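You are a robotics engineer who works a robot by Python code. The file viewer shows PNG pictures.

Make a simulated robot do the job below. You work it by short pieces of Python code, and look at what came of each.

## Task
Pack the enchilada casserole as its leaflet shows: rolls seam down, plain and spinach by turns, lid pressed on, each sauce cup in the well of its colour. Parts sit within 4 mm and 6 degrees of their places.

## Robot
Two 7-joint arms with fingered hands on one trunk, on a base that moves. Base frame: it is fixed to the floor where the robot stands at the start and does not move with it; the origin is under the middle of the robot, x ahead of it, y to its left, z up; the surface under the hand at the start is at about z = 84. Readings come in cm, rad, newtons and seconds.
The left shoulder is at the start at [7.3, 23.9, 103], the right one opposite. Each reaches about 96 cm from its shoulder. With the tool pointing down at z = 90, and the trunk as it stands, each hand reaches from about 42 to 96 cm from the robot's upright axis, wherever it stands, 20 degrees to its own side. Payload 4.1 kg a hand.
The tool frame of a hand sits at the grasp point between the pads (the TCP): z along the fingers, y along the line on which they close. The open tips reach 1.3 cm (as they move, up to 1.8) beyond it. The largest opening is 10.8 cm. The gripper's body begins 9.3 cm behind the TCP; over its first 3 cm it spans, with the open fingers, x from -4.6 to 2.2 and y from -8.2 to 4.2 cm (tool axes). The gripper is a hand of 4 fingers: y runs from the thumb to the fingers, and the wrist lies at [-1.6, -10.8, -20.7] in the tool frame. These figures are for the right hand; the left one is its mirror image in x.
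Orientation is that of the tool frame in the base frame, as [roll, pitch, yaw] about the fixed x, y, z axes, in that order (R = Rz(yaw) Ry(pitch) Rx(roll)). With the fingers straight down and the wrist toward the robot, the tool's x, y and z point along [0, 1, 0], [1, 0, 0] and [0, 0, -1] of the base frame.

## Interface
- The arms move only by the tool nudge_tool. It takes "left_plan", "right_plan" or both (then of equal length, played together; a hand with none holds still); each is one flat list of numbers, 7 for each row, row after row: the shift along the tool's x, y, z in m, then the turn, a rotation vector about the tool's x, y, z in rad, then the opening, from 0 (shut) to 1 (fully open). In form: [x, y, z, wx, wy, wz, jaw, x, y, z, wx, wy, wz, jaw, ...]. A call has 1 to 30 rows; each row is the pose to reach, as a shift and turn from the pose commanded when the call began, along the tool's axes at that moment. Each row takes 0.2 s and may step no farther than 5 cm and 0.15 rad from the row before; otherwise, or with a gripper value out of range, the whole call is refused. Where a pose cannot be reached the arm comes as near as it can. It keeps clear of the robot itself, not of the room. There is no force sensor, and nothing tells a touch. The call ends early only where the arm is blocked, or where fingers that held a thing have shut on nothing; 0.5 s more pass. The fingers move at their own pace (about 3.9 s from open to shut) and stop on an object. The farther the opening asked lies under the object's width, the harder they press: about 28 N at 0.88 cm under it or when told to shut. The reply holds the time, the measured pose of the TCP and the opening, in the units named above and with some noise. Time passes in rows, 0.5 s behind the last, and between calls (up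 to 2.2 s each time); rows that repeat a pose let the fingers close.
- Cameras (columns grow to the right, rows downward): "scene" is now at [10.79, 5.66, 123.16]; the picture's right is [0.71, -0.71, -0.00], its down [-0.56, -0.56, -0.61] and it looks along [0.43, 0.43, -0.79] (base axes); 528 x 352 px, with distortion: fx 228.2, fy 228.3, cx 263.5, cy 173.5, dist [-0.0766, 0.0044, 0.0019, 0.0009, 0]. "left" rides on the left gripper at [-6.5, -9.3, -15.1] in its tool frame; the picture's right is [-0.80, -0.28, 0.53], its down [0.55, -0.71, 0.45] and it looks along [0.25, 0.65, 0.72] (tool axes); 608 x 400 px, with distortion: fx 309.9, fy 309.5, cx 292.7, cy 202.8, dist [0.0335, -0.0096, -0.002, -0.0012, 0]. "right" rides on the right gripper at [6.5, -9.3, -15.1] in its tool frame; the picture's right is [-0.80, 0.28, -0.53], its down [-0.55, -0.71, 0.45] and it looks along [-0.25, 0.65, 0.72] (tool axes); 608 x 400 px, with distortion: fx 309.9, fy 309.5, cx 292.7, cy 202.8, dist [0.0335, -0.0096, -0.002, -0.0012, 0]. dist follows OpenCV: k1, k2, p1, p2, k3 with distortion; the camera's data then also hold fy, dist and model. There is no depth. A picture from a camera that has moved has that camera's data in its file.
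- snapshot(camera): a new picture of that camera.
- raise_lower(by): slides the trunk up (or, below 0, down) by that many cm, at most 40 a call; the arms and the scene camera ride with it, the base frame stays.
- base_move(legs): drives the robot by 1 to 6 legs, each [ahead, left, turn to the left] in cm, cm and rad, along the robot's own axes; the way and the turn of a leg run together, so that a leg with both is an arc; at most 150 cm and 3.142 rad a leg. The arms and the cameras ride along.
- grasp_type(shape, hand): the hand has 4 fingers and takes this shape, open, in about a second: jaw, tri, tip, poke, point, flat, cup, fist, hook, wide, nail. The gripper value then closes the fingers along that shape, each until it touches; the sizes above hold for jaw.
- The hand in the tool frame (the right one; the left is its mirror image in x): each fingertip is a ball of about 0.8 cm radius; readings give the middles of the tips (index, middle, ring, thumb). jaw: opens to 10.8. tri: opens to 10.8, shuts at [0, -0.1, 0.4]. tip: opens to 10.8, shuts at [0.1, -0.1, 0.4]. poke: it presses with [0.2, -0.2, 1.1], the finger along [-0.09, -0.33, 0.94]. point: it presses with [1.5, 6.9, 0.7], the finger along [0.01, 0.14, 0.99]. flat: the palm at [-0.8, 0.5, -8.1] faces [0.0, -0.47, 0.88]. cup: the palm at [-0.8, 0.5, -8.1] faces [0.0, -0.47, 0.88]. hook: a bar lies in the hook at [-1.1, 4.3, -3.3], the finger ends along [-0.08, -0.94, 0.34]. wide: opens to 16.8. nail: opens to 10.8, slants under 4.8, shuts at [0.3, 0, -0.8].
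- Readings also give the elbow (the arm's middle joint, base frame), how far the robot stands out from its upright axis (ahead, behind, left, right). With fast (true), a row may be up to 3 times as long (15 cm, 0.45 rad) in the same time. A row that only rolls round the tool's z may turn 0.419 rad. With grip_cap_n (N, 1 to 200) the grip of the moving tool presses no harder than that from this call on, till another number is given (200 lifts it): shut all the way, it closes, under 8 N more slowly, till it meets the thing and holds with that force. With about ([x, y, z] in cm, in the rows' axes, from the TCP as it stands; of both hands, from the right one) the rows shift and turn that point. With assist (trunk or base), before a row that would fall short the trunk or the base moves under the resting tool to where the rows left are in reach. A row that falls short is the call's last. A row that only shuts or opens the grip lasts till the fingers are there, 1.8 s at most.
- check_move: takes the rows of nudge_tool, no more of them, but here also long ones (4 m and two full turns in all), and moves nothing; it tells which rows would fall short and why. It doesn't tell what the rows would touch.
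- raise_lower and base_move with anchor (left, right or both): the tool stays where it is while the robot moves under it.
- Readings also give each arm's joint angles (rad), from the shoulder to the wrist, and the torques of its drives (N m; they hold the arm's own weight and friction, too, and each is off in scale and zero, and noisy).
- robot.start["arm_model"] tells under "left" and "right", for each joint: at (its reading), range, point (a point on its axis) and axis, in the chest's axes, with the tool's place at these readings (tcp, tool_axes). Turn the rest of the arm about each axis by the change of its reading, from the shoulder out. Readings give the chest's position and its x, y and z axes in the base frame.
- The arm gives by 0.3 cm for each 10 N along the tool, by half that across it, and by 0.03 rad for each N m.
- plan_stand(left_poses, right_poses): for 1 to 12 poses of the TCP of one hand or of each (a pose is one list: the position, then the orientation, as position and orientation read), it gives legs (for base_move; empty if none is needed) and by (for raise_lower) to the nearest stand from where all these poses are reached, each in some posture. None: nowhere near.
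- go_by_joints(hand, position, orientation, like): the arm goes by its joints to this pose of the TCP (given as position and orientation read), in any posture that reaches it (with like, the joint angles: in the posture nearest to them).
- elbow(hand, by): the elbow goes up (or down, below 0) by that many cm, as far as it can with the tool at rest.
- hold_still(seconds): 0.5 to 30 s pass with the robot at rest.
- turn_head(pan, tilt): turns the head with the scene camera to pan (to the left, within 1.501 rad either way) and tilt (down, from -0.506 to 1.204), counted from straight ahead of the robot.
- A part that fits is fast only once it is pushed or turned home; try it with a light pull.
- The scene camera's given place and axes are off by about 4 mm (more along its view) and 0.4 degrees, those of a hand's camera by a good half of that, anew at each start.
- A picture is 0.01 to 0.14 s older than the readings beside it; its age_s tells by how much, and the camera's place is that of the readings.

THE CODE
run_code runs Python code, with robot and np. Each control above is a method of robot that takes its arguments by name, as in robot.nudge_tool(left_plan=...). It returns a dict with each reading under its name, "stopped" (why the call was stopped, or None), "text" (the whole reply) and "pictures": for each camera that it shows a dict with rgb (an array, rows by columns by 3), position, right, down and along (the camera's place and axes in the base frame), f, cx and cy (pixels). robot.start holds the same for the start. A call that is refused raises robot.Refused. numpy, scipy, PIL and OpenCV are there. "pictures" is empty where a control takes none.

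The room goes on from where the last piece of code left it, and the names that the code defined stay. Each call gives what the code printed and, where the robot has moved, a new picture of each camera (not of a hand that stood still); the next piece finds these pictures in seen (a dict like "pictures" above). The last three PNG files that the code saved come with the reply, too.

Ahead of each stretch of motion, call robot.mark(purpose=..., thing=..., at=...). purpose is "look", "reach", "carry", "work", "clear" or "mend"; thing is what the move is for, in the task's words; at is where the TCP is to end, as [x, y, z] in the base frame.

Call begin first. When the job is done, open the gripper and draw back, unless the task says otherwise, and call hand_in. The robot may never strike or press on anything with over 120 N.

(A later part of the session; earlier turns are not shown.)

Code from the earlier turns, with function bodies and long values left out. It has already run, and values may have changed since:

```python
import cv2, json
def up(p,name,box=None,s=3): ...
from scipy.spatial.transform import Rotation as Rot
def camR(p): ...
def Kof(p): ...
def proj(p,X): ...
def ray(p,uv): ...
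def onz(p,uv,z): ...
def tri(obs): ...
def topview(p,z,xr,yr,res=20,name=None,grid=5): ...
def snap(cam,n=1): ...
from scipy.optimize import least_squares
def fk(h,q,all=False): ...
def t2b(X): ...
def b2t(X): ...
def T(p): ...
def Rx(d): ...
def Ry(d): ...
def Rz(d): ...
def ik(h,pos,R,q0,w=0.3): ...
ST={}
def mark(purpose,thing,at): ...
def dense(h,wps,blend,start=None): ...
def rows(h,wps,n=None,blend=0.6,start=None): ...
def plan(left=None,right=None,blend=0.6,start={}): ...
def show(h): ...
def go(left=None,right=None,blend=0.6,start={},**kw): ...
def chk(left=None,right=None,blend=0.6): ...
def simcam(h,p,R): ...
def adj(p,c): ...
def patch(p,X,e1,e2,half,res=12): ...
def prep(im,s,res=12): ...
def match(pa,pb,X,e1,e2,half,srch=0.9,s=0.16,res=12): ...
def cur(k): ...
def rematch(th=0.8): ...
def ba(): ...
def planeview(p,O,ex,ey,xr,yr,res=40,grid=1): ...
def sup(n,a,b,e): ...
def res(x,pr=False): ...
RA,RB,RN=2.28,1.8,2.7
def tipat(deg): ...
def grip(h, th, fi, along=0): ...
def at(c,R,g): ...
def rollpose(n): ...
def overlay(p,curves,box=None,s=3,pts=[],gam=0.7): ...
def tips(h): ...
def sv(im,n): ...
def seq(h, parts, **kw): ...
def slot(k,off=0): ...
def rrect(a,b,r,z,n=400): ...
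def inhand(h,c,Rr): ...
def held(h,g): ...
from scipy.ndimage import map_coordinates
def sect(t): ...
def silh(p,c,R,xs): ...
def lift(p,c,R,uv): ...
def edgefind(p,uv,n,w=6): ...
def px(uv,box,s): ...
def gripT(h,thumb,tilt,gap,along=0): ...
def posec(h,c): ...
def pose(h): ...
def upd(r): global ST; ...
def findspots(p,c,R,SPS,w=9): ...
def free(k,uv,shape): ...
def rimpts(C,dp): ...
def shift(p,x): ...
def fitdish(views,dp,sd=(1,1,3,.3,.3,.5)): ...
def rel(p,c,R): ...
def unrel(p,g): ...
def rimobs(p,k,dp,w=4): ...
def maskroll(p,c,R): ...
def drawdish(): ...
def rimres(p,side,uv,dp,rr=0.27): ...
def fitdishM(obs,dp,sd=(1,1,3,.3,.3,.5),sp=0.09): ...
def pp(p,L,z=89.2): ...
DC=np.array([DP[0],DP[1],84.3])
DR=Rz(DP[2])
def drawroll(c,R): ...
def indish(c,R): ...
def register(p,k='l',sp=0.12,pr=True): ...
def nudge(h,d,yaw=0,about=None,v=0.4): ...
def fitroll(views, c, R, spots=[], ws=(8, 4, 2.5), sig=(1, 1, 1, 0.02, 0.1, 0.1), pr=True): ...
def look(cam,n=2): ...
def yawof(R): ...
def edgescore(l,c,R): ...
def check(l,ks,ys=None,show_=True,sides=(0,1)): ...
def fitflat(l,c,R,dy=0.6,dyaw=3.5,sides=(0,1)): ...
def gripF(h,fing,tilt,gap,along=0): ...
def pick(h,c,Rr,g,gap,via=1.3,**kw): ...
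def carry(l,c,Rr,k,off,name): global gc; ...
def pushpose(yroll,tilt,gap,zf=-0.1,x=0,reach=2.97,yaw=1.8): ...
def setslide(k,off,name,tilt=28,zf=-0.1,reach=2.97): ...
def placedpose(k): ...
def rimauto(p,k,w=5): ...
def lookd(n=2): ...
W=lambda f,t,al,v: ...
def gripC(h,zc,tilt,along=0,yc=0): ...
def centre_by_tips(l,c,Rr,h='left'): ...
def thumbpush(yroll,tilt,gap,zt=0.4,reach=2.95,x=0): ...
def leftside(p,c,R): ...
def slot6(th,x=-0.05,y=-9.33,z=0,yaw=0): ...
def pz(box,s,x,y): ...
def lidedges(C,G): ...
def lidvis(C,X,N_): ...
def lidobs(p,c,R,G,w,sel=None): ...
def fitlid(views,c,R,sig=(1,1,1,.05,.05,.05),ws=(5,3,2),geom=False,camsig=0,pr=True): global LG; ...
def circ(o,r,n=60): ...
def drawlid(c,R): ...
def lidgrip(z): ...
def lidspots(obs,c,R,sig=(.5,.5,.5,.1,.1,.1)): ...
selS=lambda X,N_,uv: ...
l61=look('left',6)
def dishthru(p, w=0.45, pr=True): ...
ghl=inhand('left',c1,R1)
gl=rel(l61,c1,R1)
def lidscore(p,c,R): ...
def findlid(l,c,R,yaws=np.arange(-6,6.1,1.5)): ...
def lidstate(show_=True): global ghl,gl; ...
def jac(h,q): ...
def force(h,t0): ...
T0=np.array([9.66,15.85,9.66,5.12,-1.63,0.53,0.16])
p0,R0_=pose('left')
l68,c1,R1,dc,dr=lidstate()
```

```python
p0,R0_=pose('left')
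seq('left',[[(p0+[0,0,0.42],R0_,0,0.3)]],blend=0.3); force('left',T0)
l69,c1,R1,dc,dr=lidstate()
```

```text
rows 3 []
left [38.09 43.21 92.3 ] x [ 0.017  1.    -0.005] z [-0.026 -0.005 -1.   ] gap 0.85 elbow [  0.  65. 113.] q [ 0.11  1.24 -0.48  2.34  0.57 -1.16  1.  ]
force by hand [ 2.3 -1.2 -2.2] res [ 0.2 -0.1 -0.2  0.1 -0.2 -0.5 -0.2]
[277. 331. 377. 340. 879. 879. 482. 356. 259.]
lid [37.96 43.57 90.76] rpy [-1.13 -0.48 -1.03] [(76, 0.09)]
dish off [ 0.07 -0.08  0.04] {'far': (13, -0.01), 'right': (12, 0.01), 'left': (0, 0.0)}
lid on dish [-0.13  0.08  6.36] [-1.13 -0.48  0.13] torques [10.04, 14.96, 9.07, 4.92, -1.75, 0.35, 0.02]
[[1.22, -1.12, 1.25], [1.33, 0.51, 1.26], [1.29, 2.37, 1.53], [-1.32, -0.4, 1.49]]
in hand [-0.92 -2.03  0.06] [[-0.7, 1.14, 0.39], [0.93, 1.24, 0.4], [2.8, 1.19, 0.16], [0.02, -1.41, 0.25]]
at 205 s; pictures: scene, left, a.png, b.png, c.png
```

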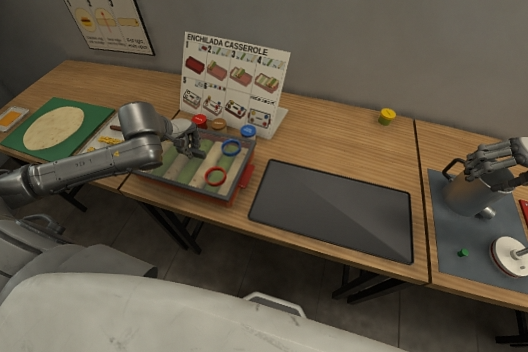

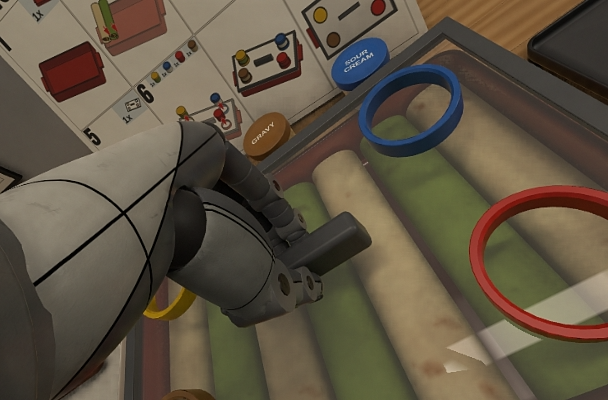

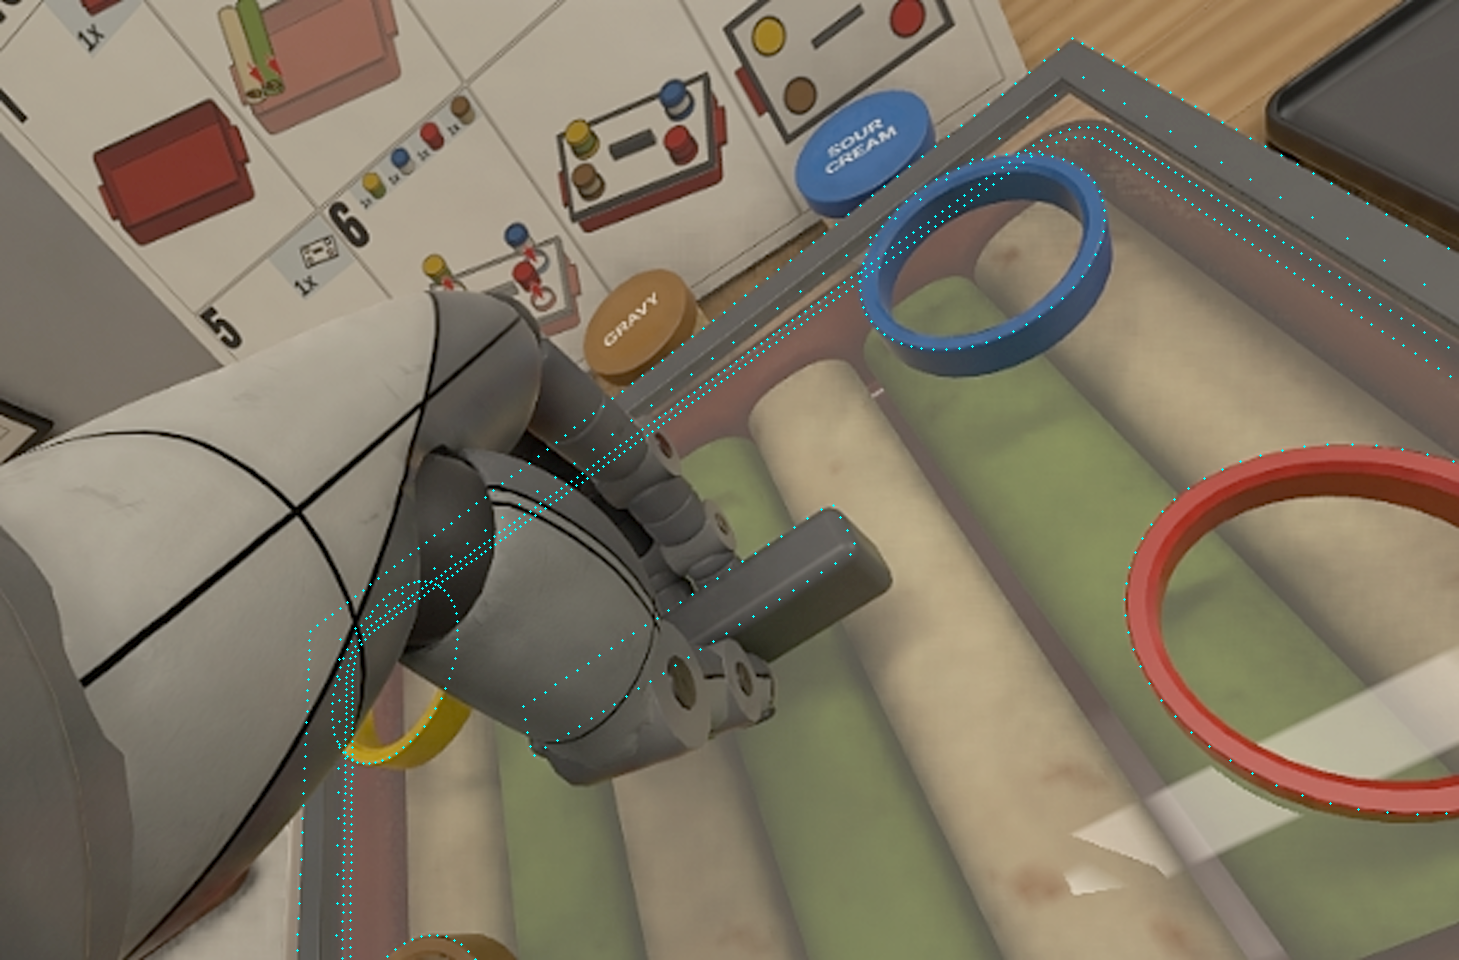

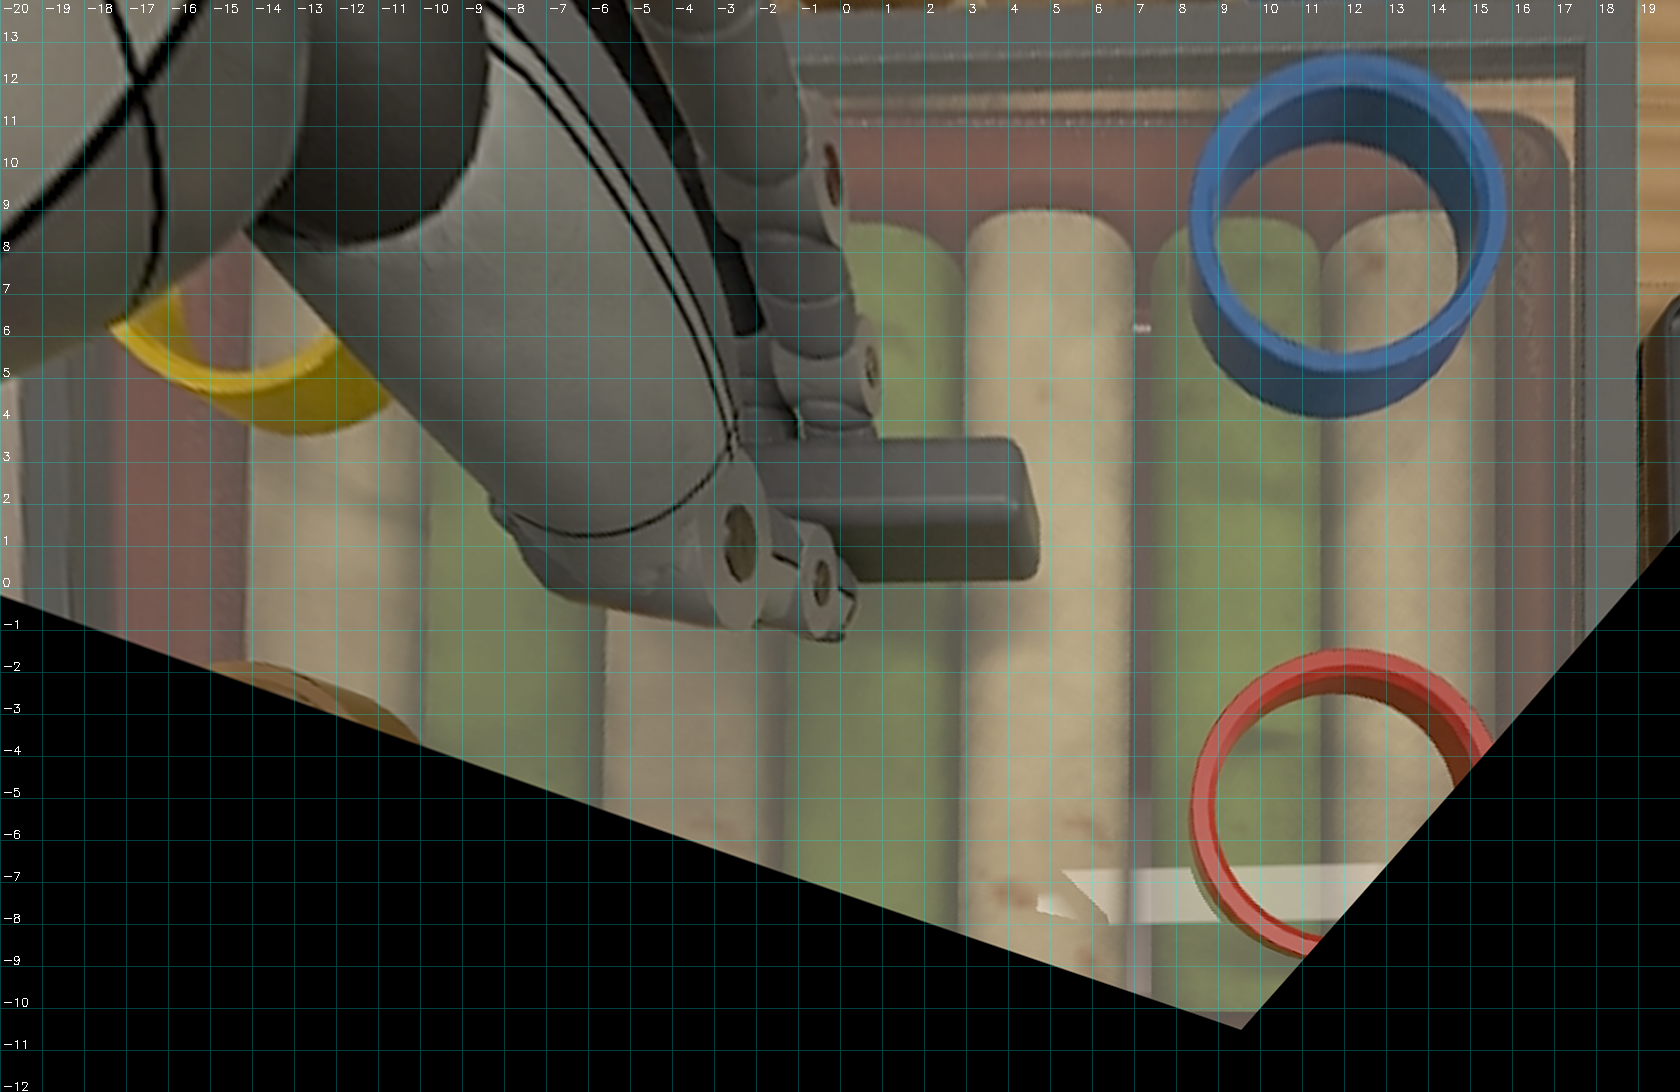

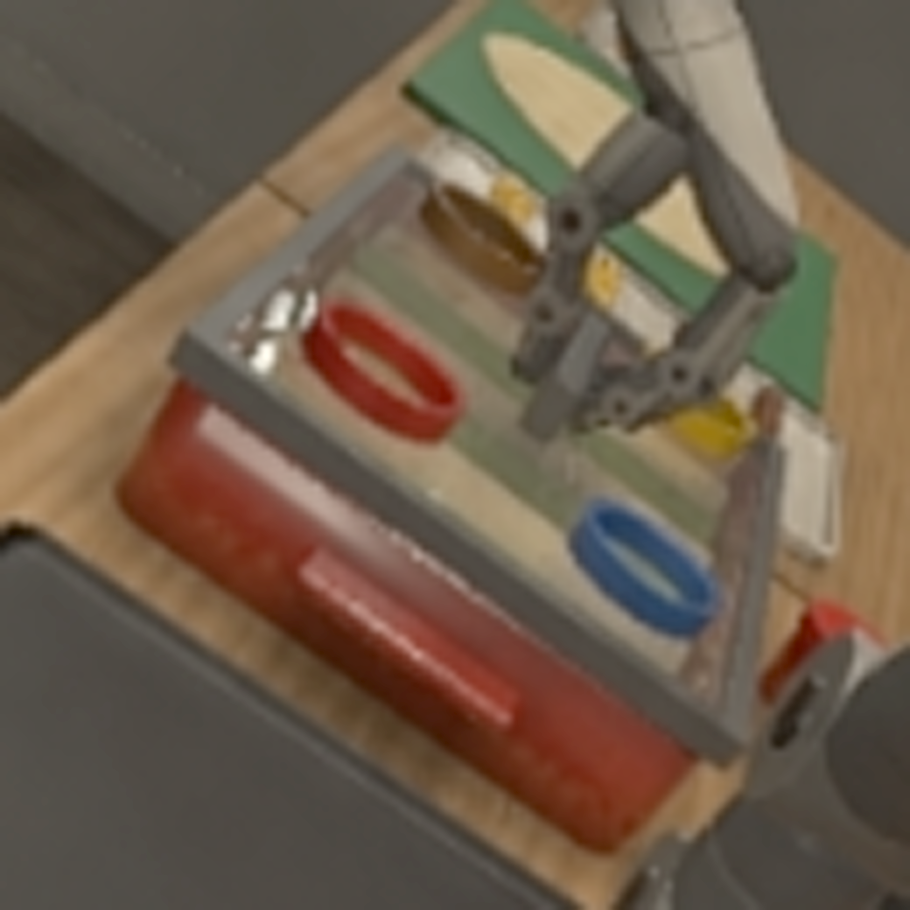

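```python
def depthpts(p,uv):
    # points of the static scene: leaflet plane, or the rolls' tops
    d=ray(p,uv); C=p['position']; n=Rz(-7.9)@np.array([-.866,0,.5]); O_=np.array([57.75,23.5,84.5])
    XL=C+d*(((O_-C)@n)/(d@n))[:,None]
    return XL
def rollpts(ks=(2,3,4,5,6)):
    out=[]
    for k in ks:
        c,R=placedpose(k); a=np.radians(np.linspace(5,175,40)); r=(abs(np.cos(a)/RA)**RN+abs(np.sin(a)/RB)**RN)**(-1/RN)
        for x in np.arange(-9,10.3,.2): out.append(np.c_[x+0*a,r*np.cos(a),r*np.sin(a)+.05]@R.T+c)
    return np.concatenate(out)
def lidfree(p,c,R,X):
    C=R.T@(p['position']-c); Xl=(X-c)@R; ok=lidvis(C,Xl,np.array(['x']*len(X))); Y=Xl+(C-Xl)*((0-Xl[:,2])/(C[2]-Xl[:,2]))[:,None]
    return ok&(abs(Y[:,0])<10)&(abs(Y[:,1])<16)&(Y[:,0]>-6)&free('l',proj(p,X),p['rgb'].shape)
def bp(p):
    g=np.log(p['rgb'].astype(float)+8); return cv2.GaussianBlur(g,(0,0),1.3)-cv2.GaussianBlur(g,(0,0),4)
def samp(I,uv): return np.stack([map_coordinates(I[...,k],[uv[:,1],uv[:,0]],order=1,mode='nearest') for k in range(3)],1)
uvL=np.array([[x,y] for x in range(20,400,3) for y in range(6,150,3) if y<112-max(0,x-230)*0.62 and y<(x+15)*1.25]); uvL=uvL[free('l',uvL,(400,608))]
uvL=uvL[np.hypot(uvL[:,0]-355,uvL[:,1]-58)>42]
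XL=depthpts(l68,uvL); XR=rollpts((1,2,3,4,5,6,7)); I0=bp(l68); LS={}
for nm,y in (('l68',5.5),('l67',5.5),('l66',5.64),('l65',5.7),('l63',6.37),('l64',6.48),('l61',6.7),('l69',6.36)):
    p_=globals()[nm]; LS[nm]=findlid(p_,*unrel(p_,rel(l68,np.array([37.94,43.57,89.91]),Rz(-.83))))
def relreg(p_,lid):
    ok=lidfree(l68,*LS['l68'],XR)&lidfree(p_,*lid,XR); X=np.r_[XL[free('l',proj(p_,XL),(400,608))],XR[ok]]; a=samp(I0,proj(l68,X)); I=bp(p_)
    s=least_squares(lambda x:(samp(I,proj(shift(p_,x),X))-a).ravel(),np.zeros(6),x_scale=[.1]*3+[.003]*3,diff_step=None,loss='soft_l1',f_scale=.02,jac='3-point')
    return shift(p_,s.x),s
for nm in LS:
    p_=globals()[nm]; q_,s=relreg(p_,LS[nm]); c,R=unrel(q_,rel(p_,*LS[nm])); print(nm,np.round(s.x[:3],2),np.round(s.x[3:],4),round(float(s.fun.std()),4),end=' '); indish(c,R)
c,R=LS['l61']; sv(planeview(l61,c+R@[10.54,0,0],-R[:,1],R[:,2],(0,8),(-2,1.2),200,0.2),'a.png')
sv(planeview(l61,c,-R[:,1],R[:,0],(0,8),(9,12.2),200,0.2),'b.png')
```

```text
[345. 298. 340. 868. 868. 868. 348. 330. 270.]
lid [37.94 43.57 89.91] rpy [ 0.11  0.11 -0.82] [(76, 0.07)]
[234. 274. 366. 872. 872. 859. 317. 329. 274.]
lid [37.92 43.52 89.9 ] rpy [ 0.08  0.1  -0.89] [(75, 0.05)]
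[307. 280. 380. 868. 856. 868. 329. 336. 291.]
lid [38.   43.53 90.04] rpy [ 0.09 -0.   -0.85] [(75, 0.03)]
[321. 309. 404. 850. 850. 850. 351. 277. 350.]
lid [37.89 43.61 90.1 ] rpy [ 0.05  0.18 -0.84] [(75, 0.04)]
[322. 359. 864. 864. 864. 368. 380. 266. 231.]
lid [37.91 43.43 90.78] rpy [ 0.1   0.1  -6.17] [(77, 0.13)]
[293. 270. 392. 862. 862. 862. 291. 380. 288.]
lid [38.   43.46 90.88] rpy [-0.25 -0.47 -0.35] [(76, 0.06)]
[208. 263. 223. 350. 339. 841. 829. 829. 829.]
lid [38.03 43.64 91.09] rpy [ 0.16 -0.79 -1.72] [(74, 0.07)]
[234. 276. 370. 417. 879. 879. 340. 344. 251.]
lid [37.96 43.57 90.76] rpy [-1.13 -0.48 -1.03] [(76, 0.13)]
l68 [0. 0. 0.] [0. 0. 0.] 0.0 in dish [-0.08 -0.01  5.51] rpy [0.1 0.1 0.4]
l67 [0.03 0.03 0.01] [0.0004 0.0001 0.0015] 0.0088 in dish [-0.08 -0.01  5.51] rpy [0.1 0.1 0.4]
l66 [-0.02 -0.01 -0.03] [0.0002 0.0015 0.0013] 0.0078 in dish [-0.07 -0.04  5.59] rpy [0.1 0.1 0.4]
l65 [ 0.06 -0.02 -0.05] [-0.0004  0.0002  0.0011] 0.0076 in dish [-0.08  0.02  5.65] rpy [0.  0.2 0.4]
l63 [0.11 0.07 0.15] [-0.0002  0.0019  0.0026] 0.0153 in dish [-0.03 -0.06  6.5 ] rpy [ 0.1  0.2 -4.8]
l64 [-0.06  0.13 -0.05] [-0.0002  0.0007  0.0021] 0.0128 in dish [-0.1   0.03  6.42] rpy [-0.3 -0.4  1. ]
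l61 [0.03 0.1  0.04] [0.0009 0.0019 0.0016] 0.0146 in dish [0.   0.2  6.72] rpy [ 0.2 -0.7 -0.4]
l69 [-0.01  0.09 -0.03] [-0.0001  0.0009  0.0029] 0.0124 in dish [-0.1   0.11  6.33] rpy [-1.1 -0.4  0.3]
at 205 s; pictures: a.png, b.png
```

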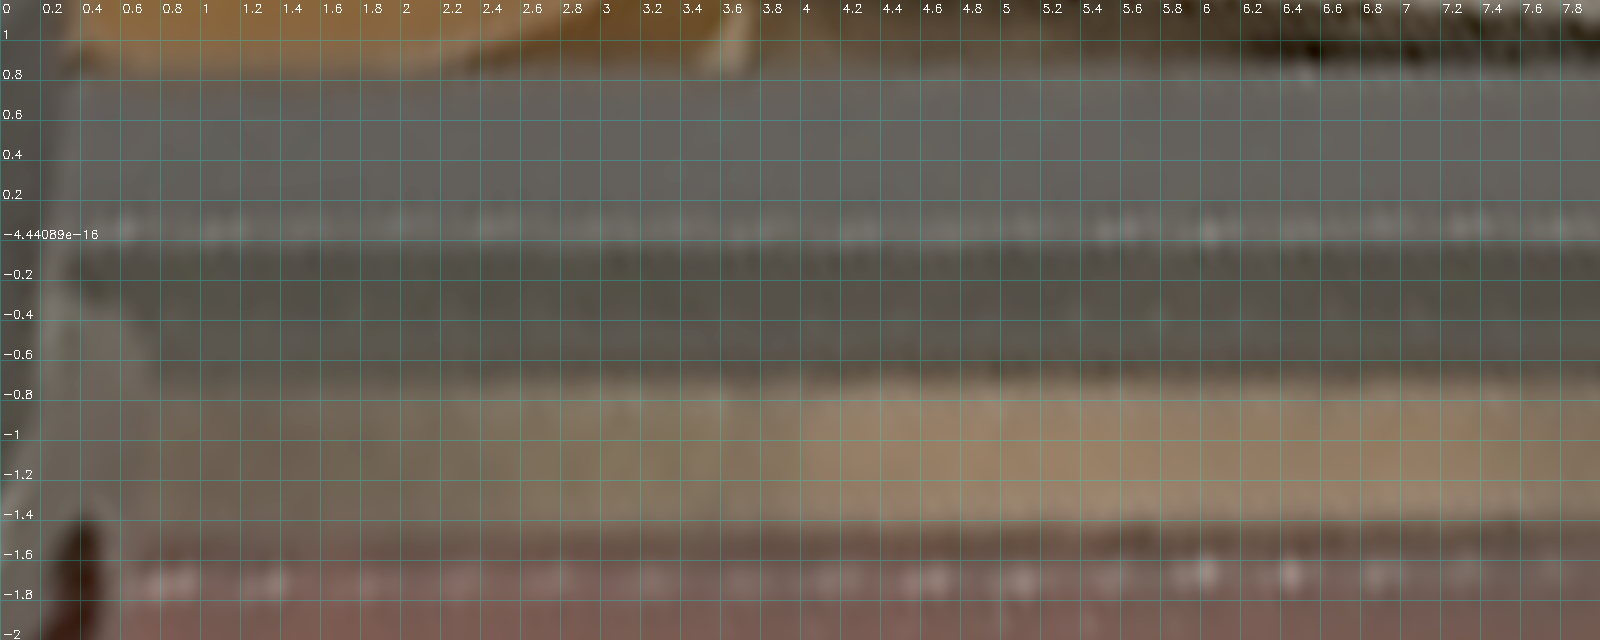

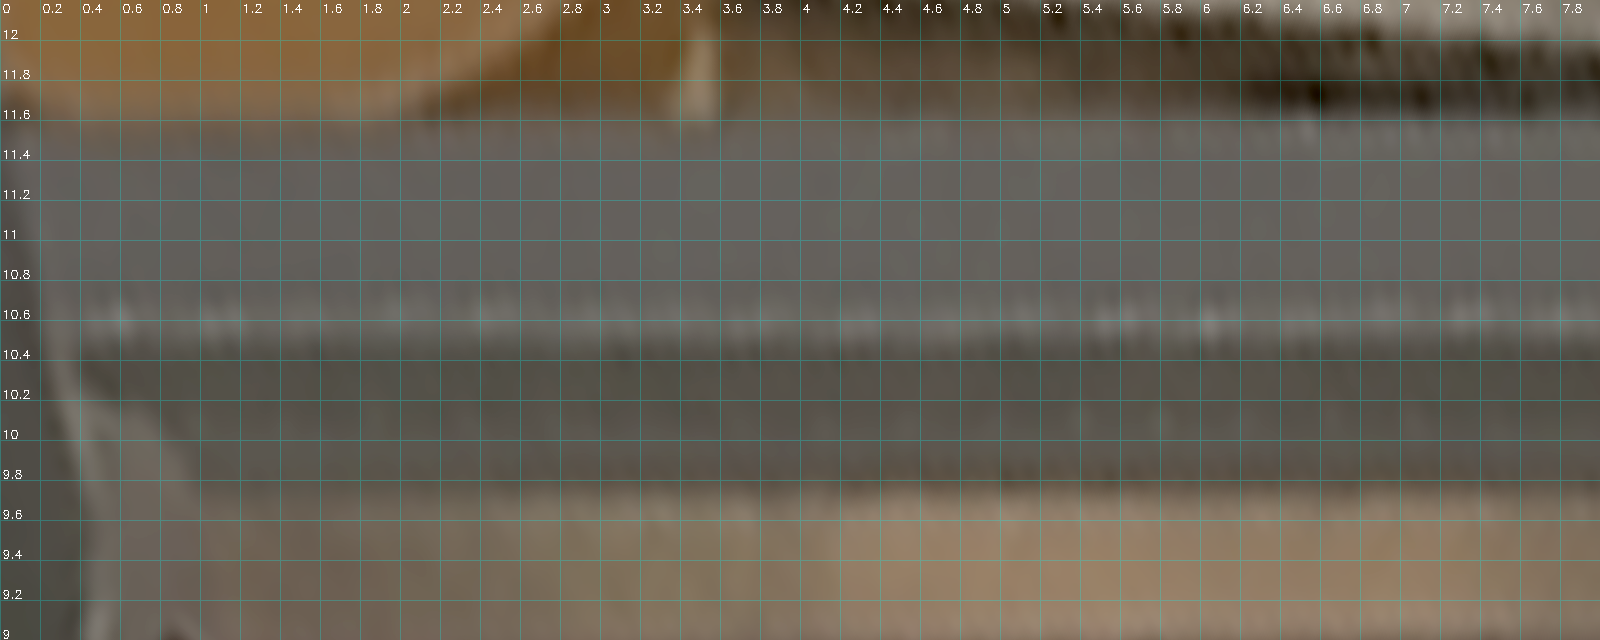

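```python
LH,RHm=LS['l68']
def lidnow(show_=False):
    global gl,ghl
    l=look('left',6); lid=findlid(l,*unrel(l,gl)); q_,s=relreg(l,lid); c,R=unrel(q_,rel(l,*lid)); gl=rel(l,*lid); ghl=inhand('left',*lid)
    print('from home',np.round((c-LH)@RHm,2),np.round(Rot.from_matrix(RHm.T@R).as_euler('xyz',degrees=True),2),round(float(s.fun.std()),4)); force('left',T0)
    if show_: sv(planeview(q_,DC+[0,0,4.69],-DR[:,1],DR[:,0],(-20,20),(-12,14),40),'b.png')
    return l,unrel(l,rel(q_,LH,RHm))
l,(hc,hR)=lidnow()
p,Rh=at(hc+[0,0,1.25],hR,ghl)
mark('mend','lid (lift clear to press it again)',p)
seq('left',[[(p+[0,0,1.3],Rh,0,0.8),(p,Rh,0,0.6)]],blend=0.3)
l70,(hc,hR)=lidnow(True)
```

```text
[346. 265. 372. 880. 880. 868. 358. 236. 330.]
lid [37.96 43.57 90.76] rpy [-1.12 -0.45 -1.03] [(76, 0.01)]
from home [-0.03  0.11  0.82] [-1.23 -0.51 -0.05] 0.0125
force by hand [ 2.3 -1.2 -2.2] res [ 0.2 -0.1 -0.2  0.1 -0.2 -0.5 -0.2]
rows 5 []
left [38.24 42.93 92.82] x [0.019 1.    0.016] z [-0.034  0.017 -0.999] gap 0.72 elbow [  1.  65. 113.] q [ 0.13  1.24 -0.49  2.35  0.58 -1.2   1.  ]
[837. 837. 461. 367. 264. 299. 305. 258. 274.]
lid [37.83 43.28 91.2 ] rpy [-0.78  0.08 -6.72] [(76, 0.03)]
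from home [-0.09 -0.18  1.24] [-0.78  0.04 -5.7 ] 0.0137
force by hand [ 1.8 -0.5 -0.5] res [ 0.2  0.1 -0.3  0.  -0.1 -0.2 -0.1]
at 207 s; pictures: scene, left, b.png
```

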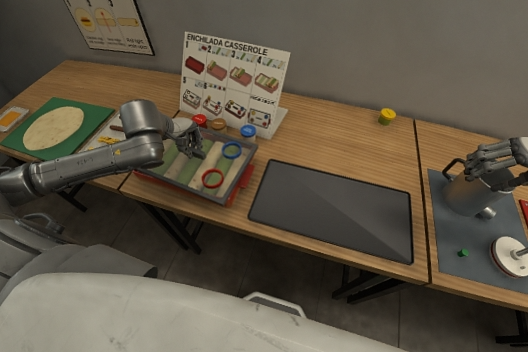

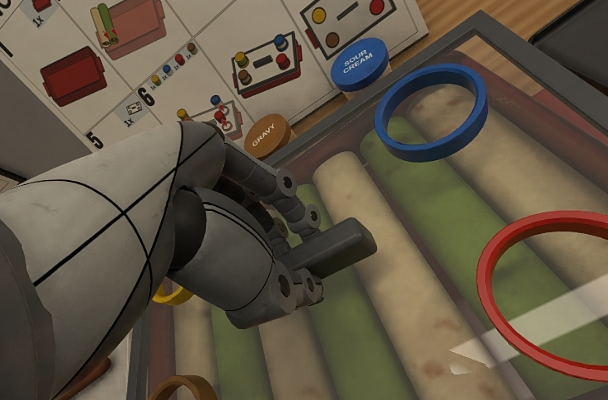

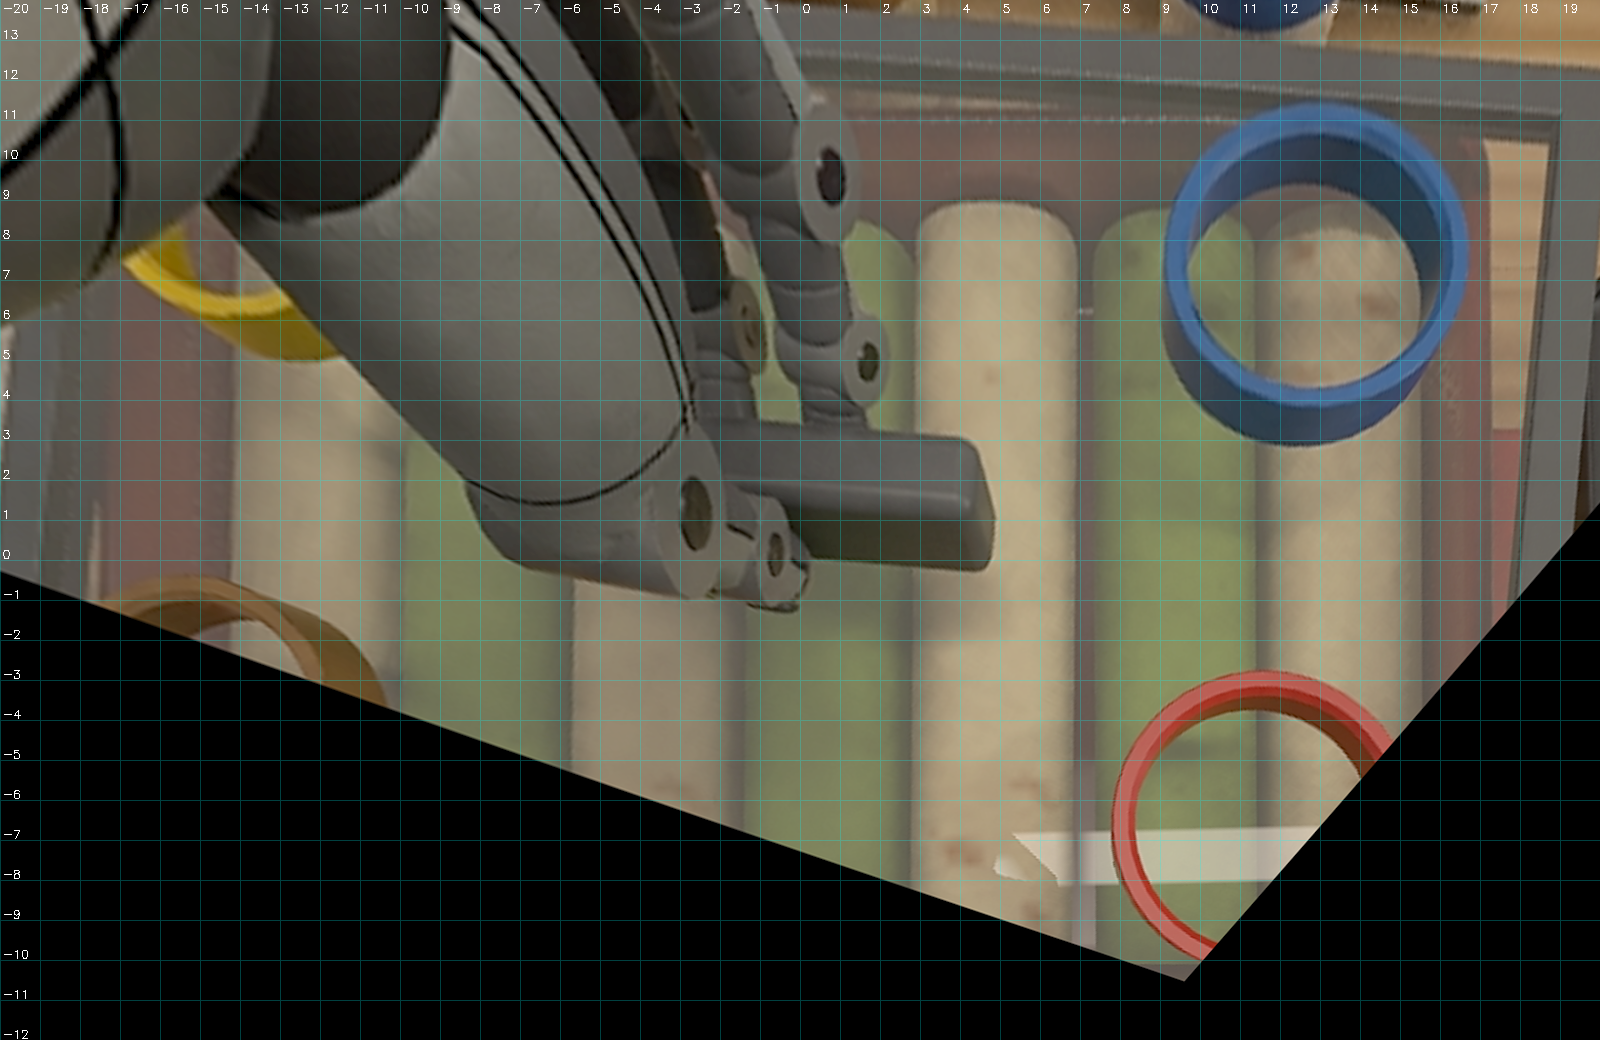

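```python
p,Rh=at(hc+[0,0,1.02],hR,ghl)
mark('carry','lid',p-[0,0,1])
seq('left',[[(p,Rh,0,0.15)]],blend=0.6)
l71,(hc,hR)=lidnow(True); print(ST['left_fingertips'])
```

```text
rows 4 []
left [38.25 43.17 92.45] x [-0.078  0.997  0.027] z [-0.03   0.025 -0.999] gap 0.86 elbow [  1.  65. 111.] q [ 0.14  1.21 -0.5   2.35  0.52 -1.28  1.08]
[254. 214. 253. 237. 248. 305. 553. 873. 873.]
lid [37.91 43.63 91.02] rpy [0.13 0.01 4.69] [(75, 0.2)]
from home [0.04 0.1  0.96] [ 0.   -0.03  5.45] 0.0162
force by hand [ 2.9 -1.5 -1.4] res [ 0.1 -0.3 -0.   0.  -0.3 -0.5 -0.2]
[[-0.98, 1.06, 0.28], [0.9, 1.08, 0.31], [2.8, 1.07, -0.02], [0.03, -1.52, 0.3]]
at 208 s; pictures: scene, left, b.png
```

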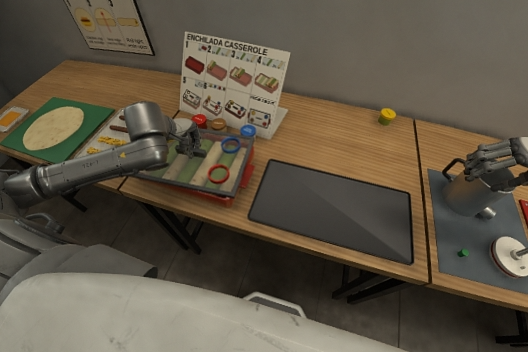

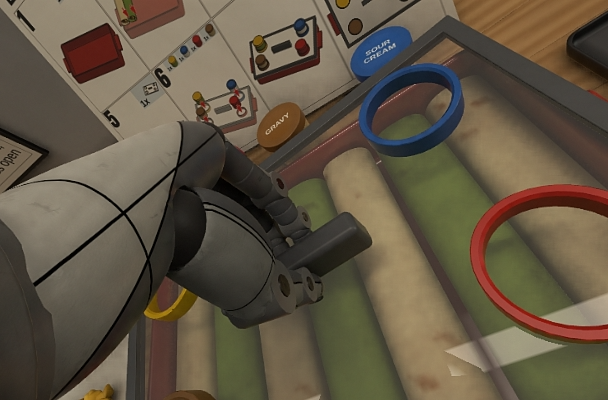

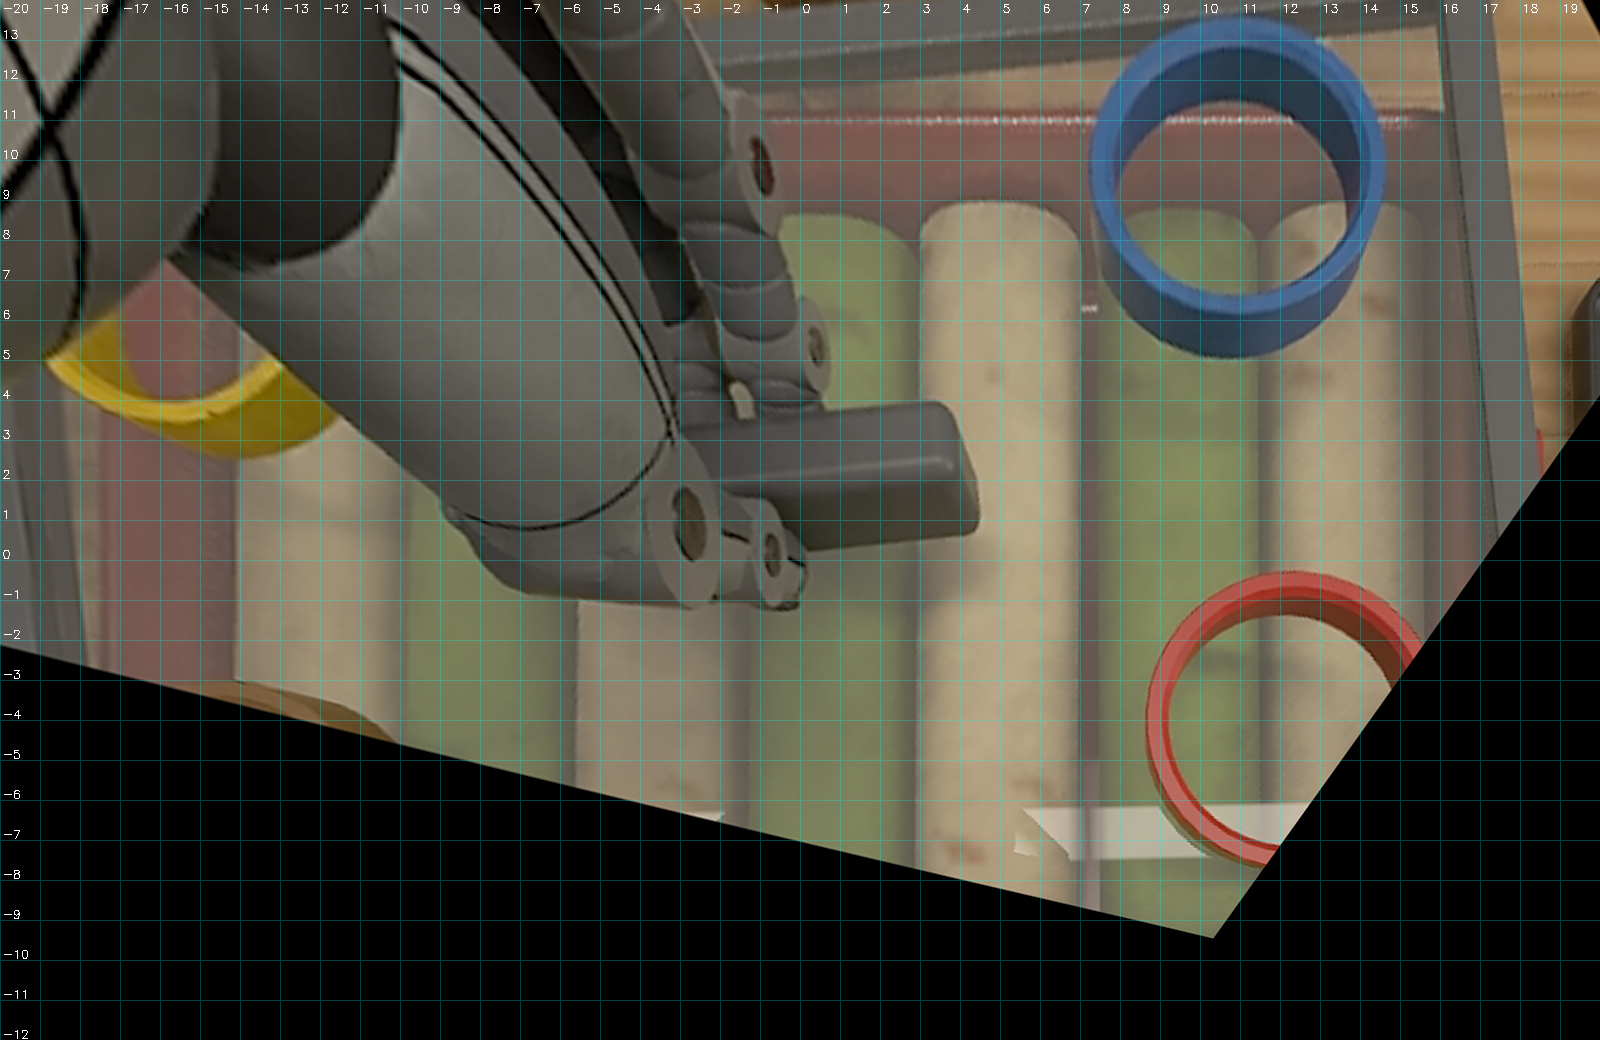

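```python
p,Rh=at(hc+[0,0,0.85],hR,ghl)
seq('left',[[(p,Rh,0,0.04)]],blend=0.5)
l72,(hc,hR)=lidnow(True); print(ST['left_fingertips'])
```

```text
rows 6 []
left [38.28 42.94 92.49] x [0.014 0.999 0.032] z [-0.031  0.032 -0.999] gap 0.92 elbow [  1.  65. 113.] q [ 0.14  1.24 -0.52  2.35  0.55 -1.21  1.01]
[271. 228. 243. 270. 426. 873. 861. 861. 356.]
lid [37.9  43.45 90.89] rpy [ 0.11 -0.02  1.83] [(75, 0.03)]
from home [0.04 0.02 0.94] [-0.01 -0.04  2.77] 0.0139
force by hand [ 1.   0.6 -2.1] res [-0.1 -0.2  0.1  0.  -0.3 -0.2 -0.1]
[[-0.55, 1.04, 0.3], [0.9, 1.08, 0.31], [2.8, 1.07, -0.02], [0.03, -1.52, 0.3]]
at 209 s; pictures: scene, left, b.png
```

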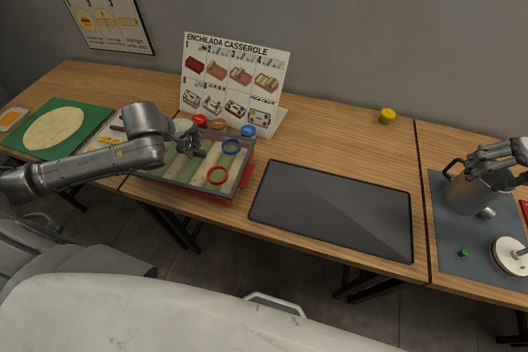

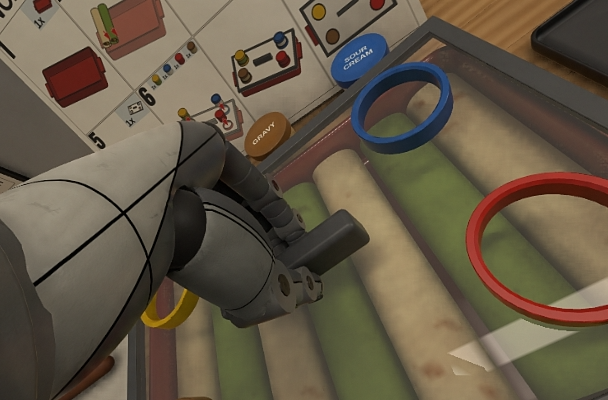

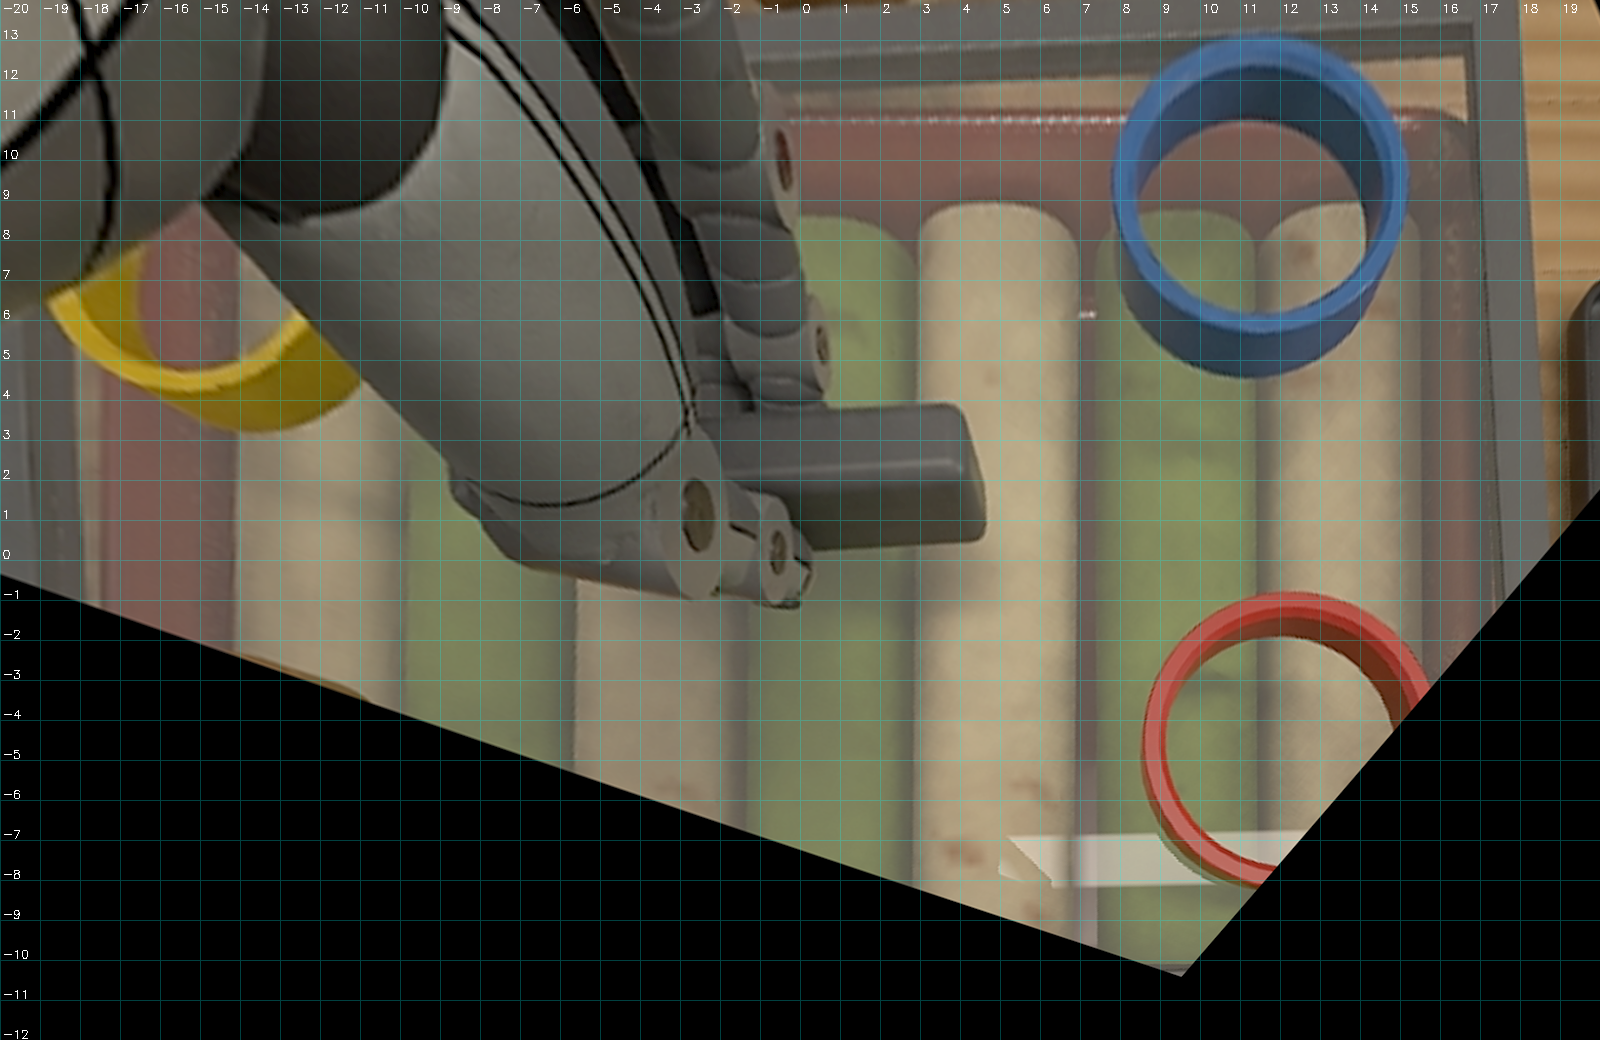

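```python
p,Rh=at(hc+[0,0,0.92],Rz(-0.3)@hR,ghl)
seq('left',[[(p,Rh,0,0.02)]],blend=0.4)
l73,(hc,hR)=lidnow(True); print(ST['left_fingertips'])
```

```text
rows 5 []
left [38.27 42.92 92.49] x [0.068 0.997 0.028] z [-0.03   0.03  -0.999] gap 1.04 elbow [  1.  66. 113.] q [ 0.13  1.26 -0.51  2.34  0.58 -1.16  0.96]
[233. 269. 240. 307. 197. 653. 881. 881. 881.]
lid [38.1  43.38 90.91] rpy [-0.   -0.01  3.11] [(77, 0.22)]
from home [0.08 0.01 0.96] [-0.01 -0.02  4.04] 0.0154
force by hand [-0.  -0.8 -1.2] res [ 0.2  0.1 -0.3  0.  -0.2 -0.1 -0.2]
[[-0.26, 1.17, 0.3], [1.05, 1.16, 0.28], [2.72, 0.97, -0.02], [0.0, -1.4, 0.29]]
at 211 s; pictures: scene, left, b.png
```

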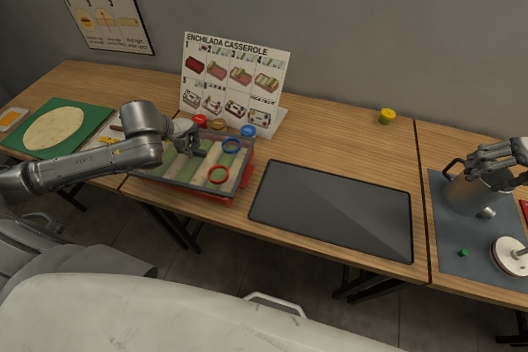

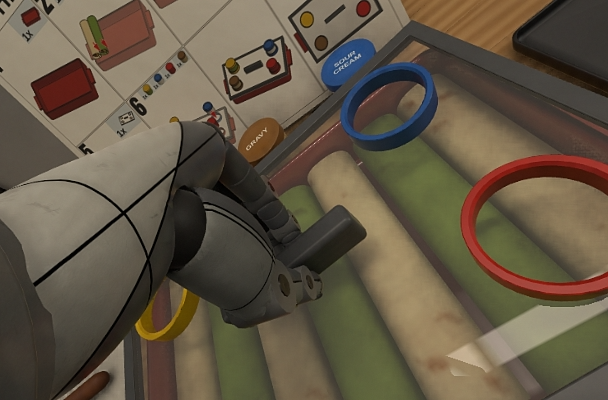

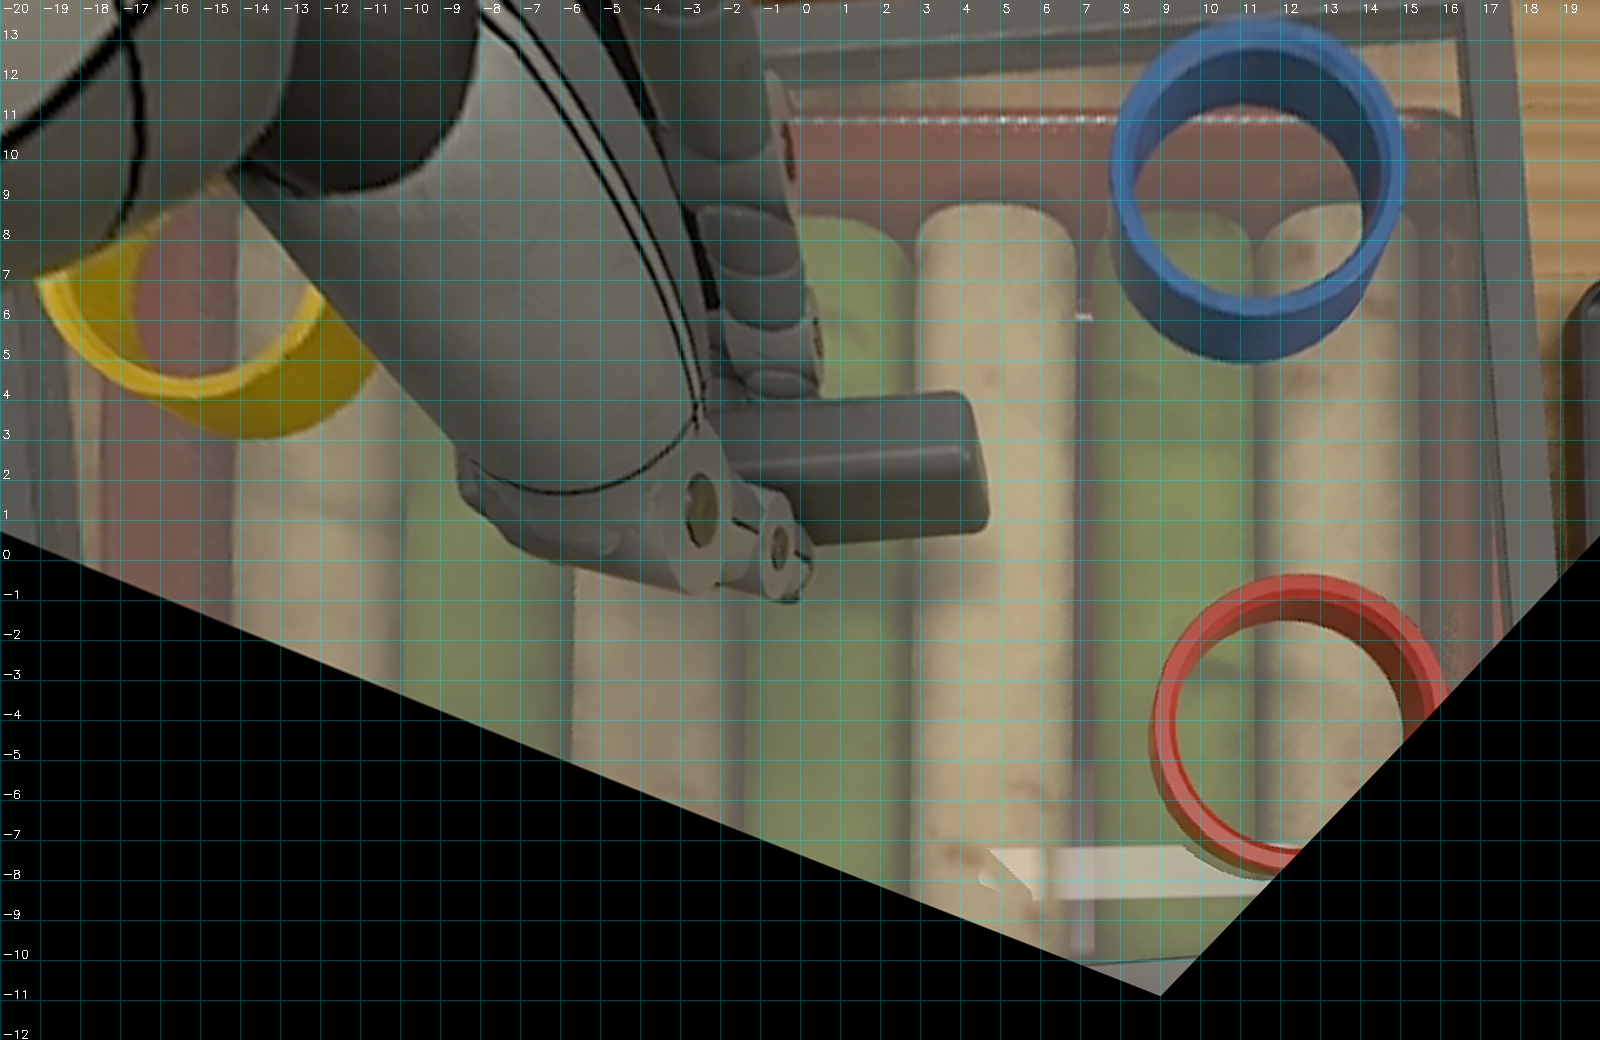

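```python
p0,R0_=pose('left')
seq('left',[[(p0,Rz(-0.5)@R0_,0,0.02)]],blend=0.4,grip_cap_n=15)
l74,(hc,hR)=lidnow(True); print(ST['left_fingertips'])
```

```text
rows 1 []
left [38.3  42.95 92.54] x [0.075 0.997 0.028] z [-0.023  0.03  -0.999] gap 0.88 elbow [  1.  66. 113.] q [ 0.13  1.26 -0.51  2.34  0.58 -1.15  0.95]
[249. 303. 867. 867. 855. 867. 425. 355. 298.]
lid [38.05 43.45 90.9 ] rpy [ 0.04 -0.05  2.69] [(77, 0.23)]
from home [ 0.1  -0.06  0.97] [ 0.   -0.02  3.53] 0.0149
force by hand [ 1.5 -1.  -5.6] res [-0.3 -0.4  0.4  0.  -0.2 -0.3 -0.3]
[[-0.67, 1.31, 0.39], [0.86, 1.21, 0.41], [2.72, 0.97, -0.02], [0.0, -1.4, 0.29]]
at 211 s; pictures: scene, b.png
```

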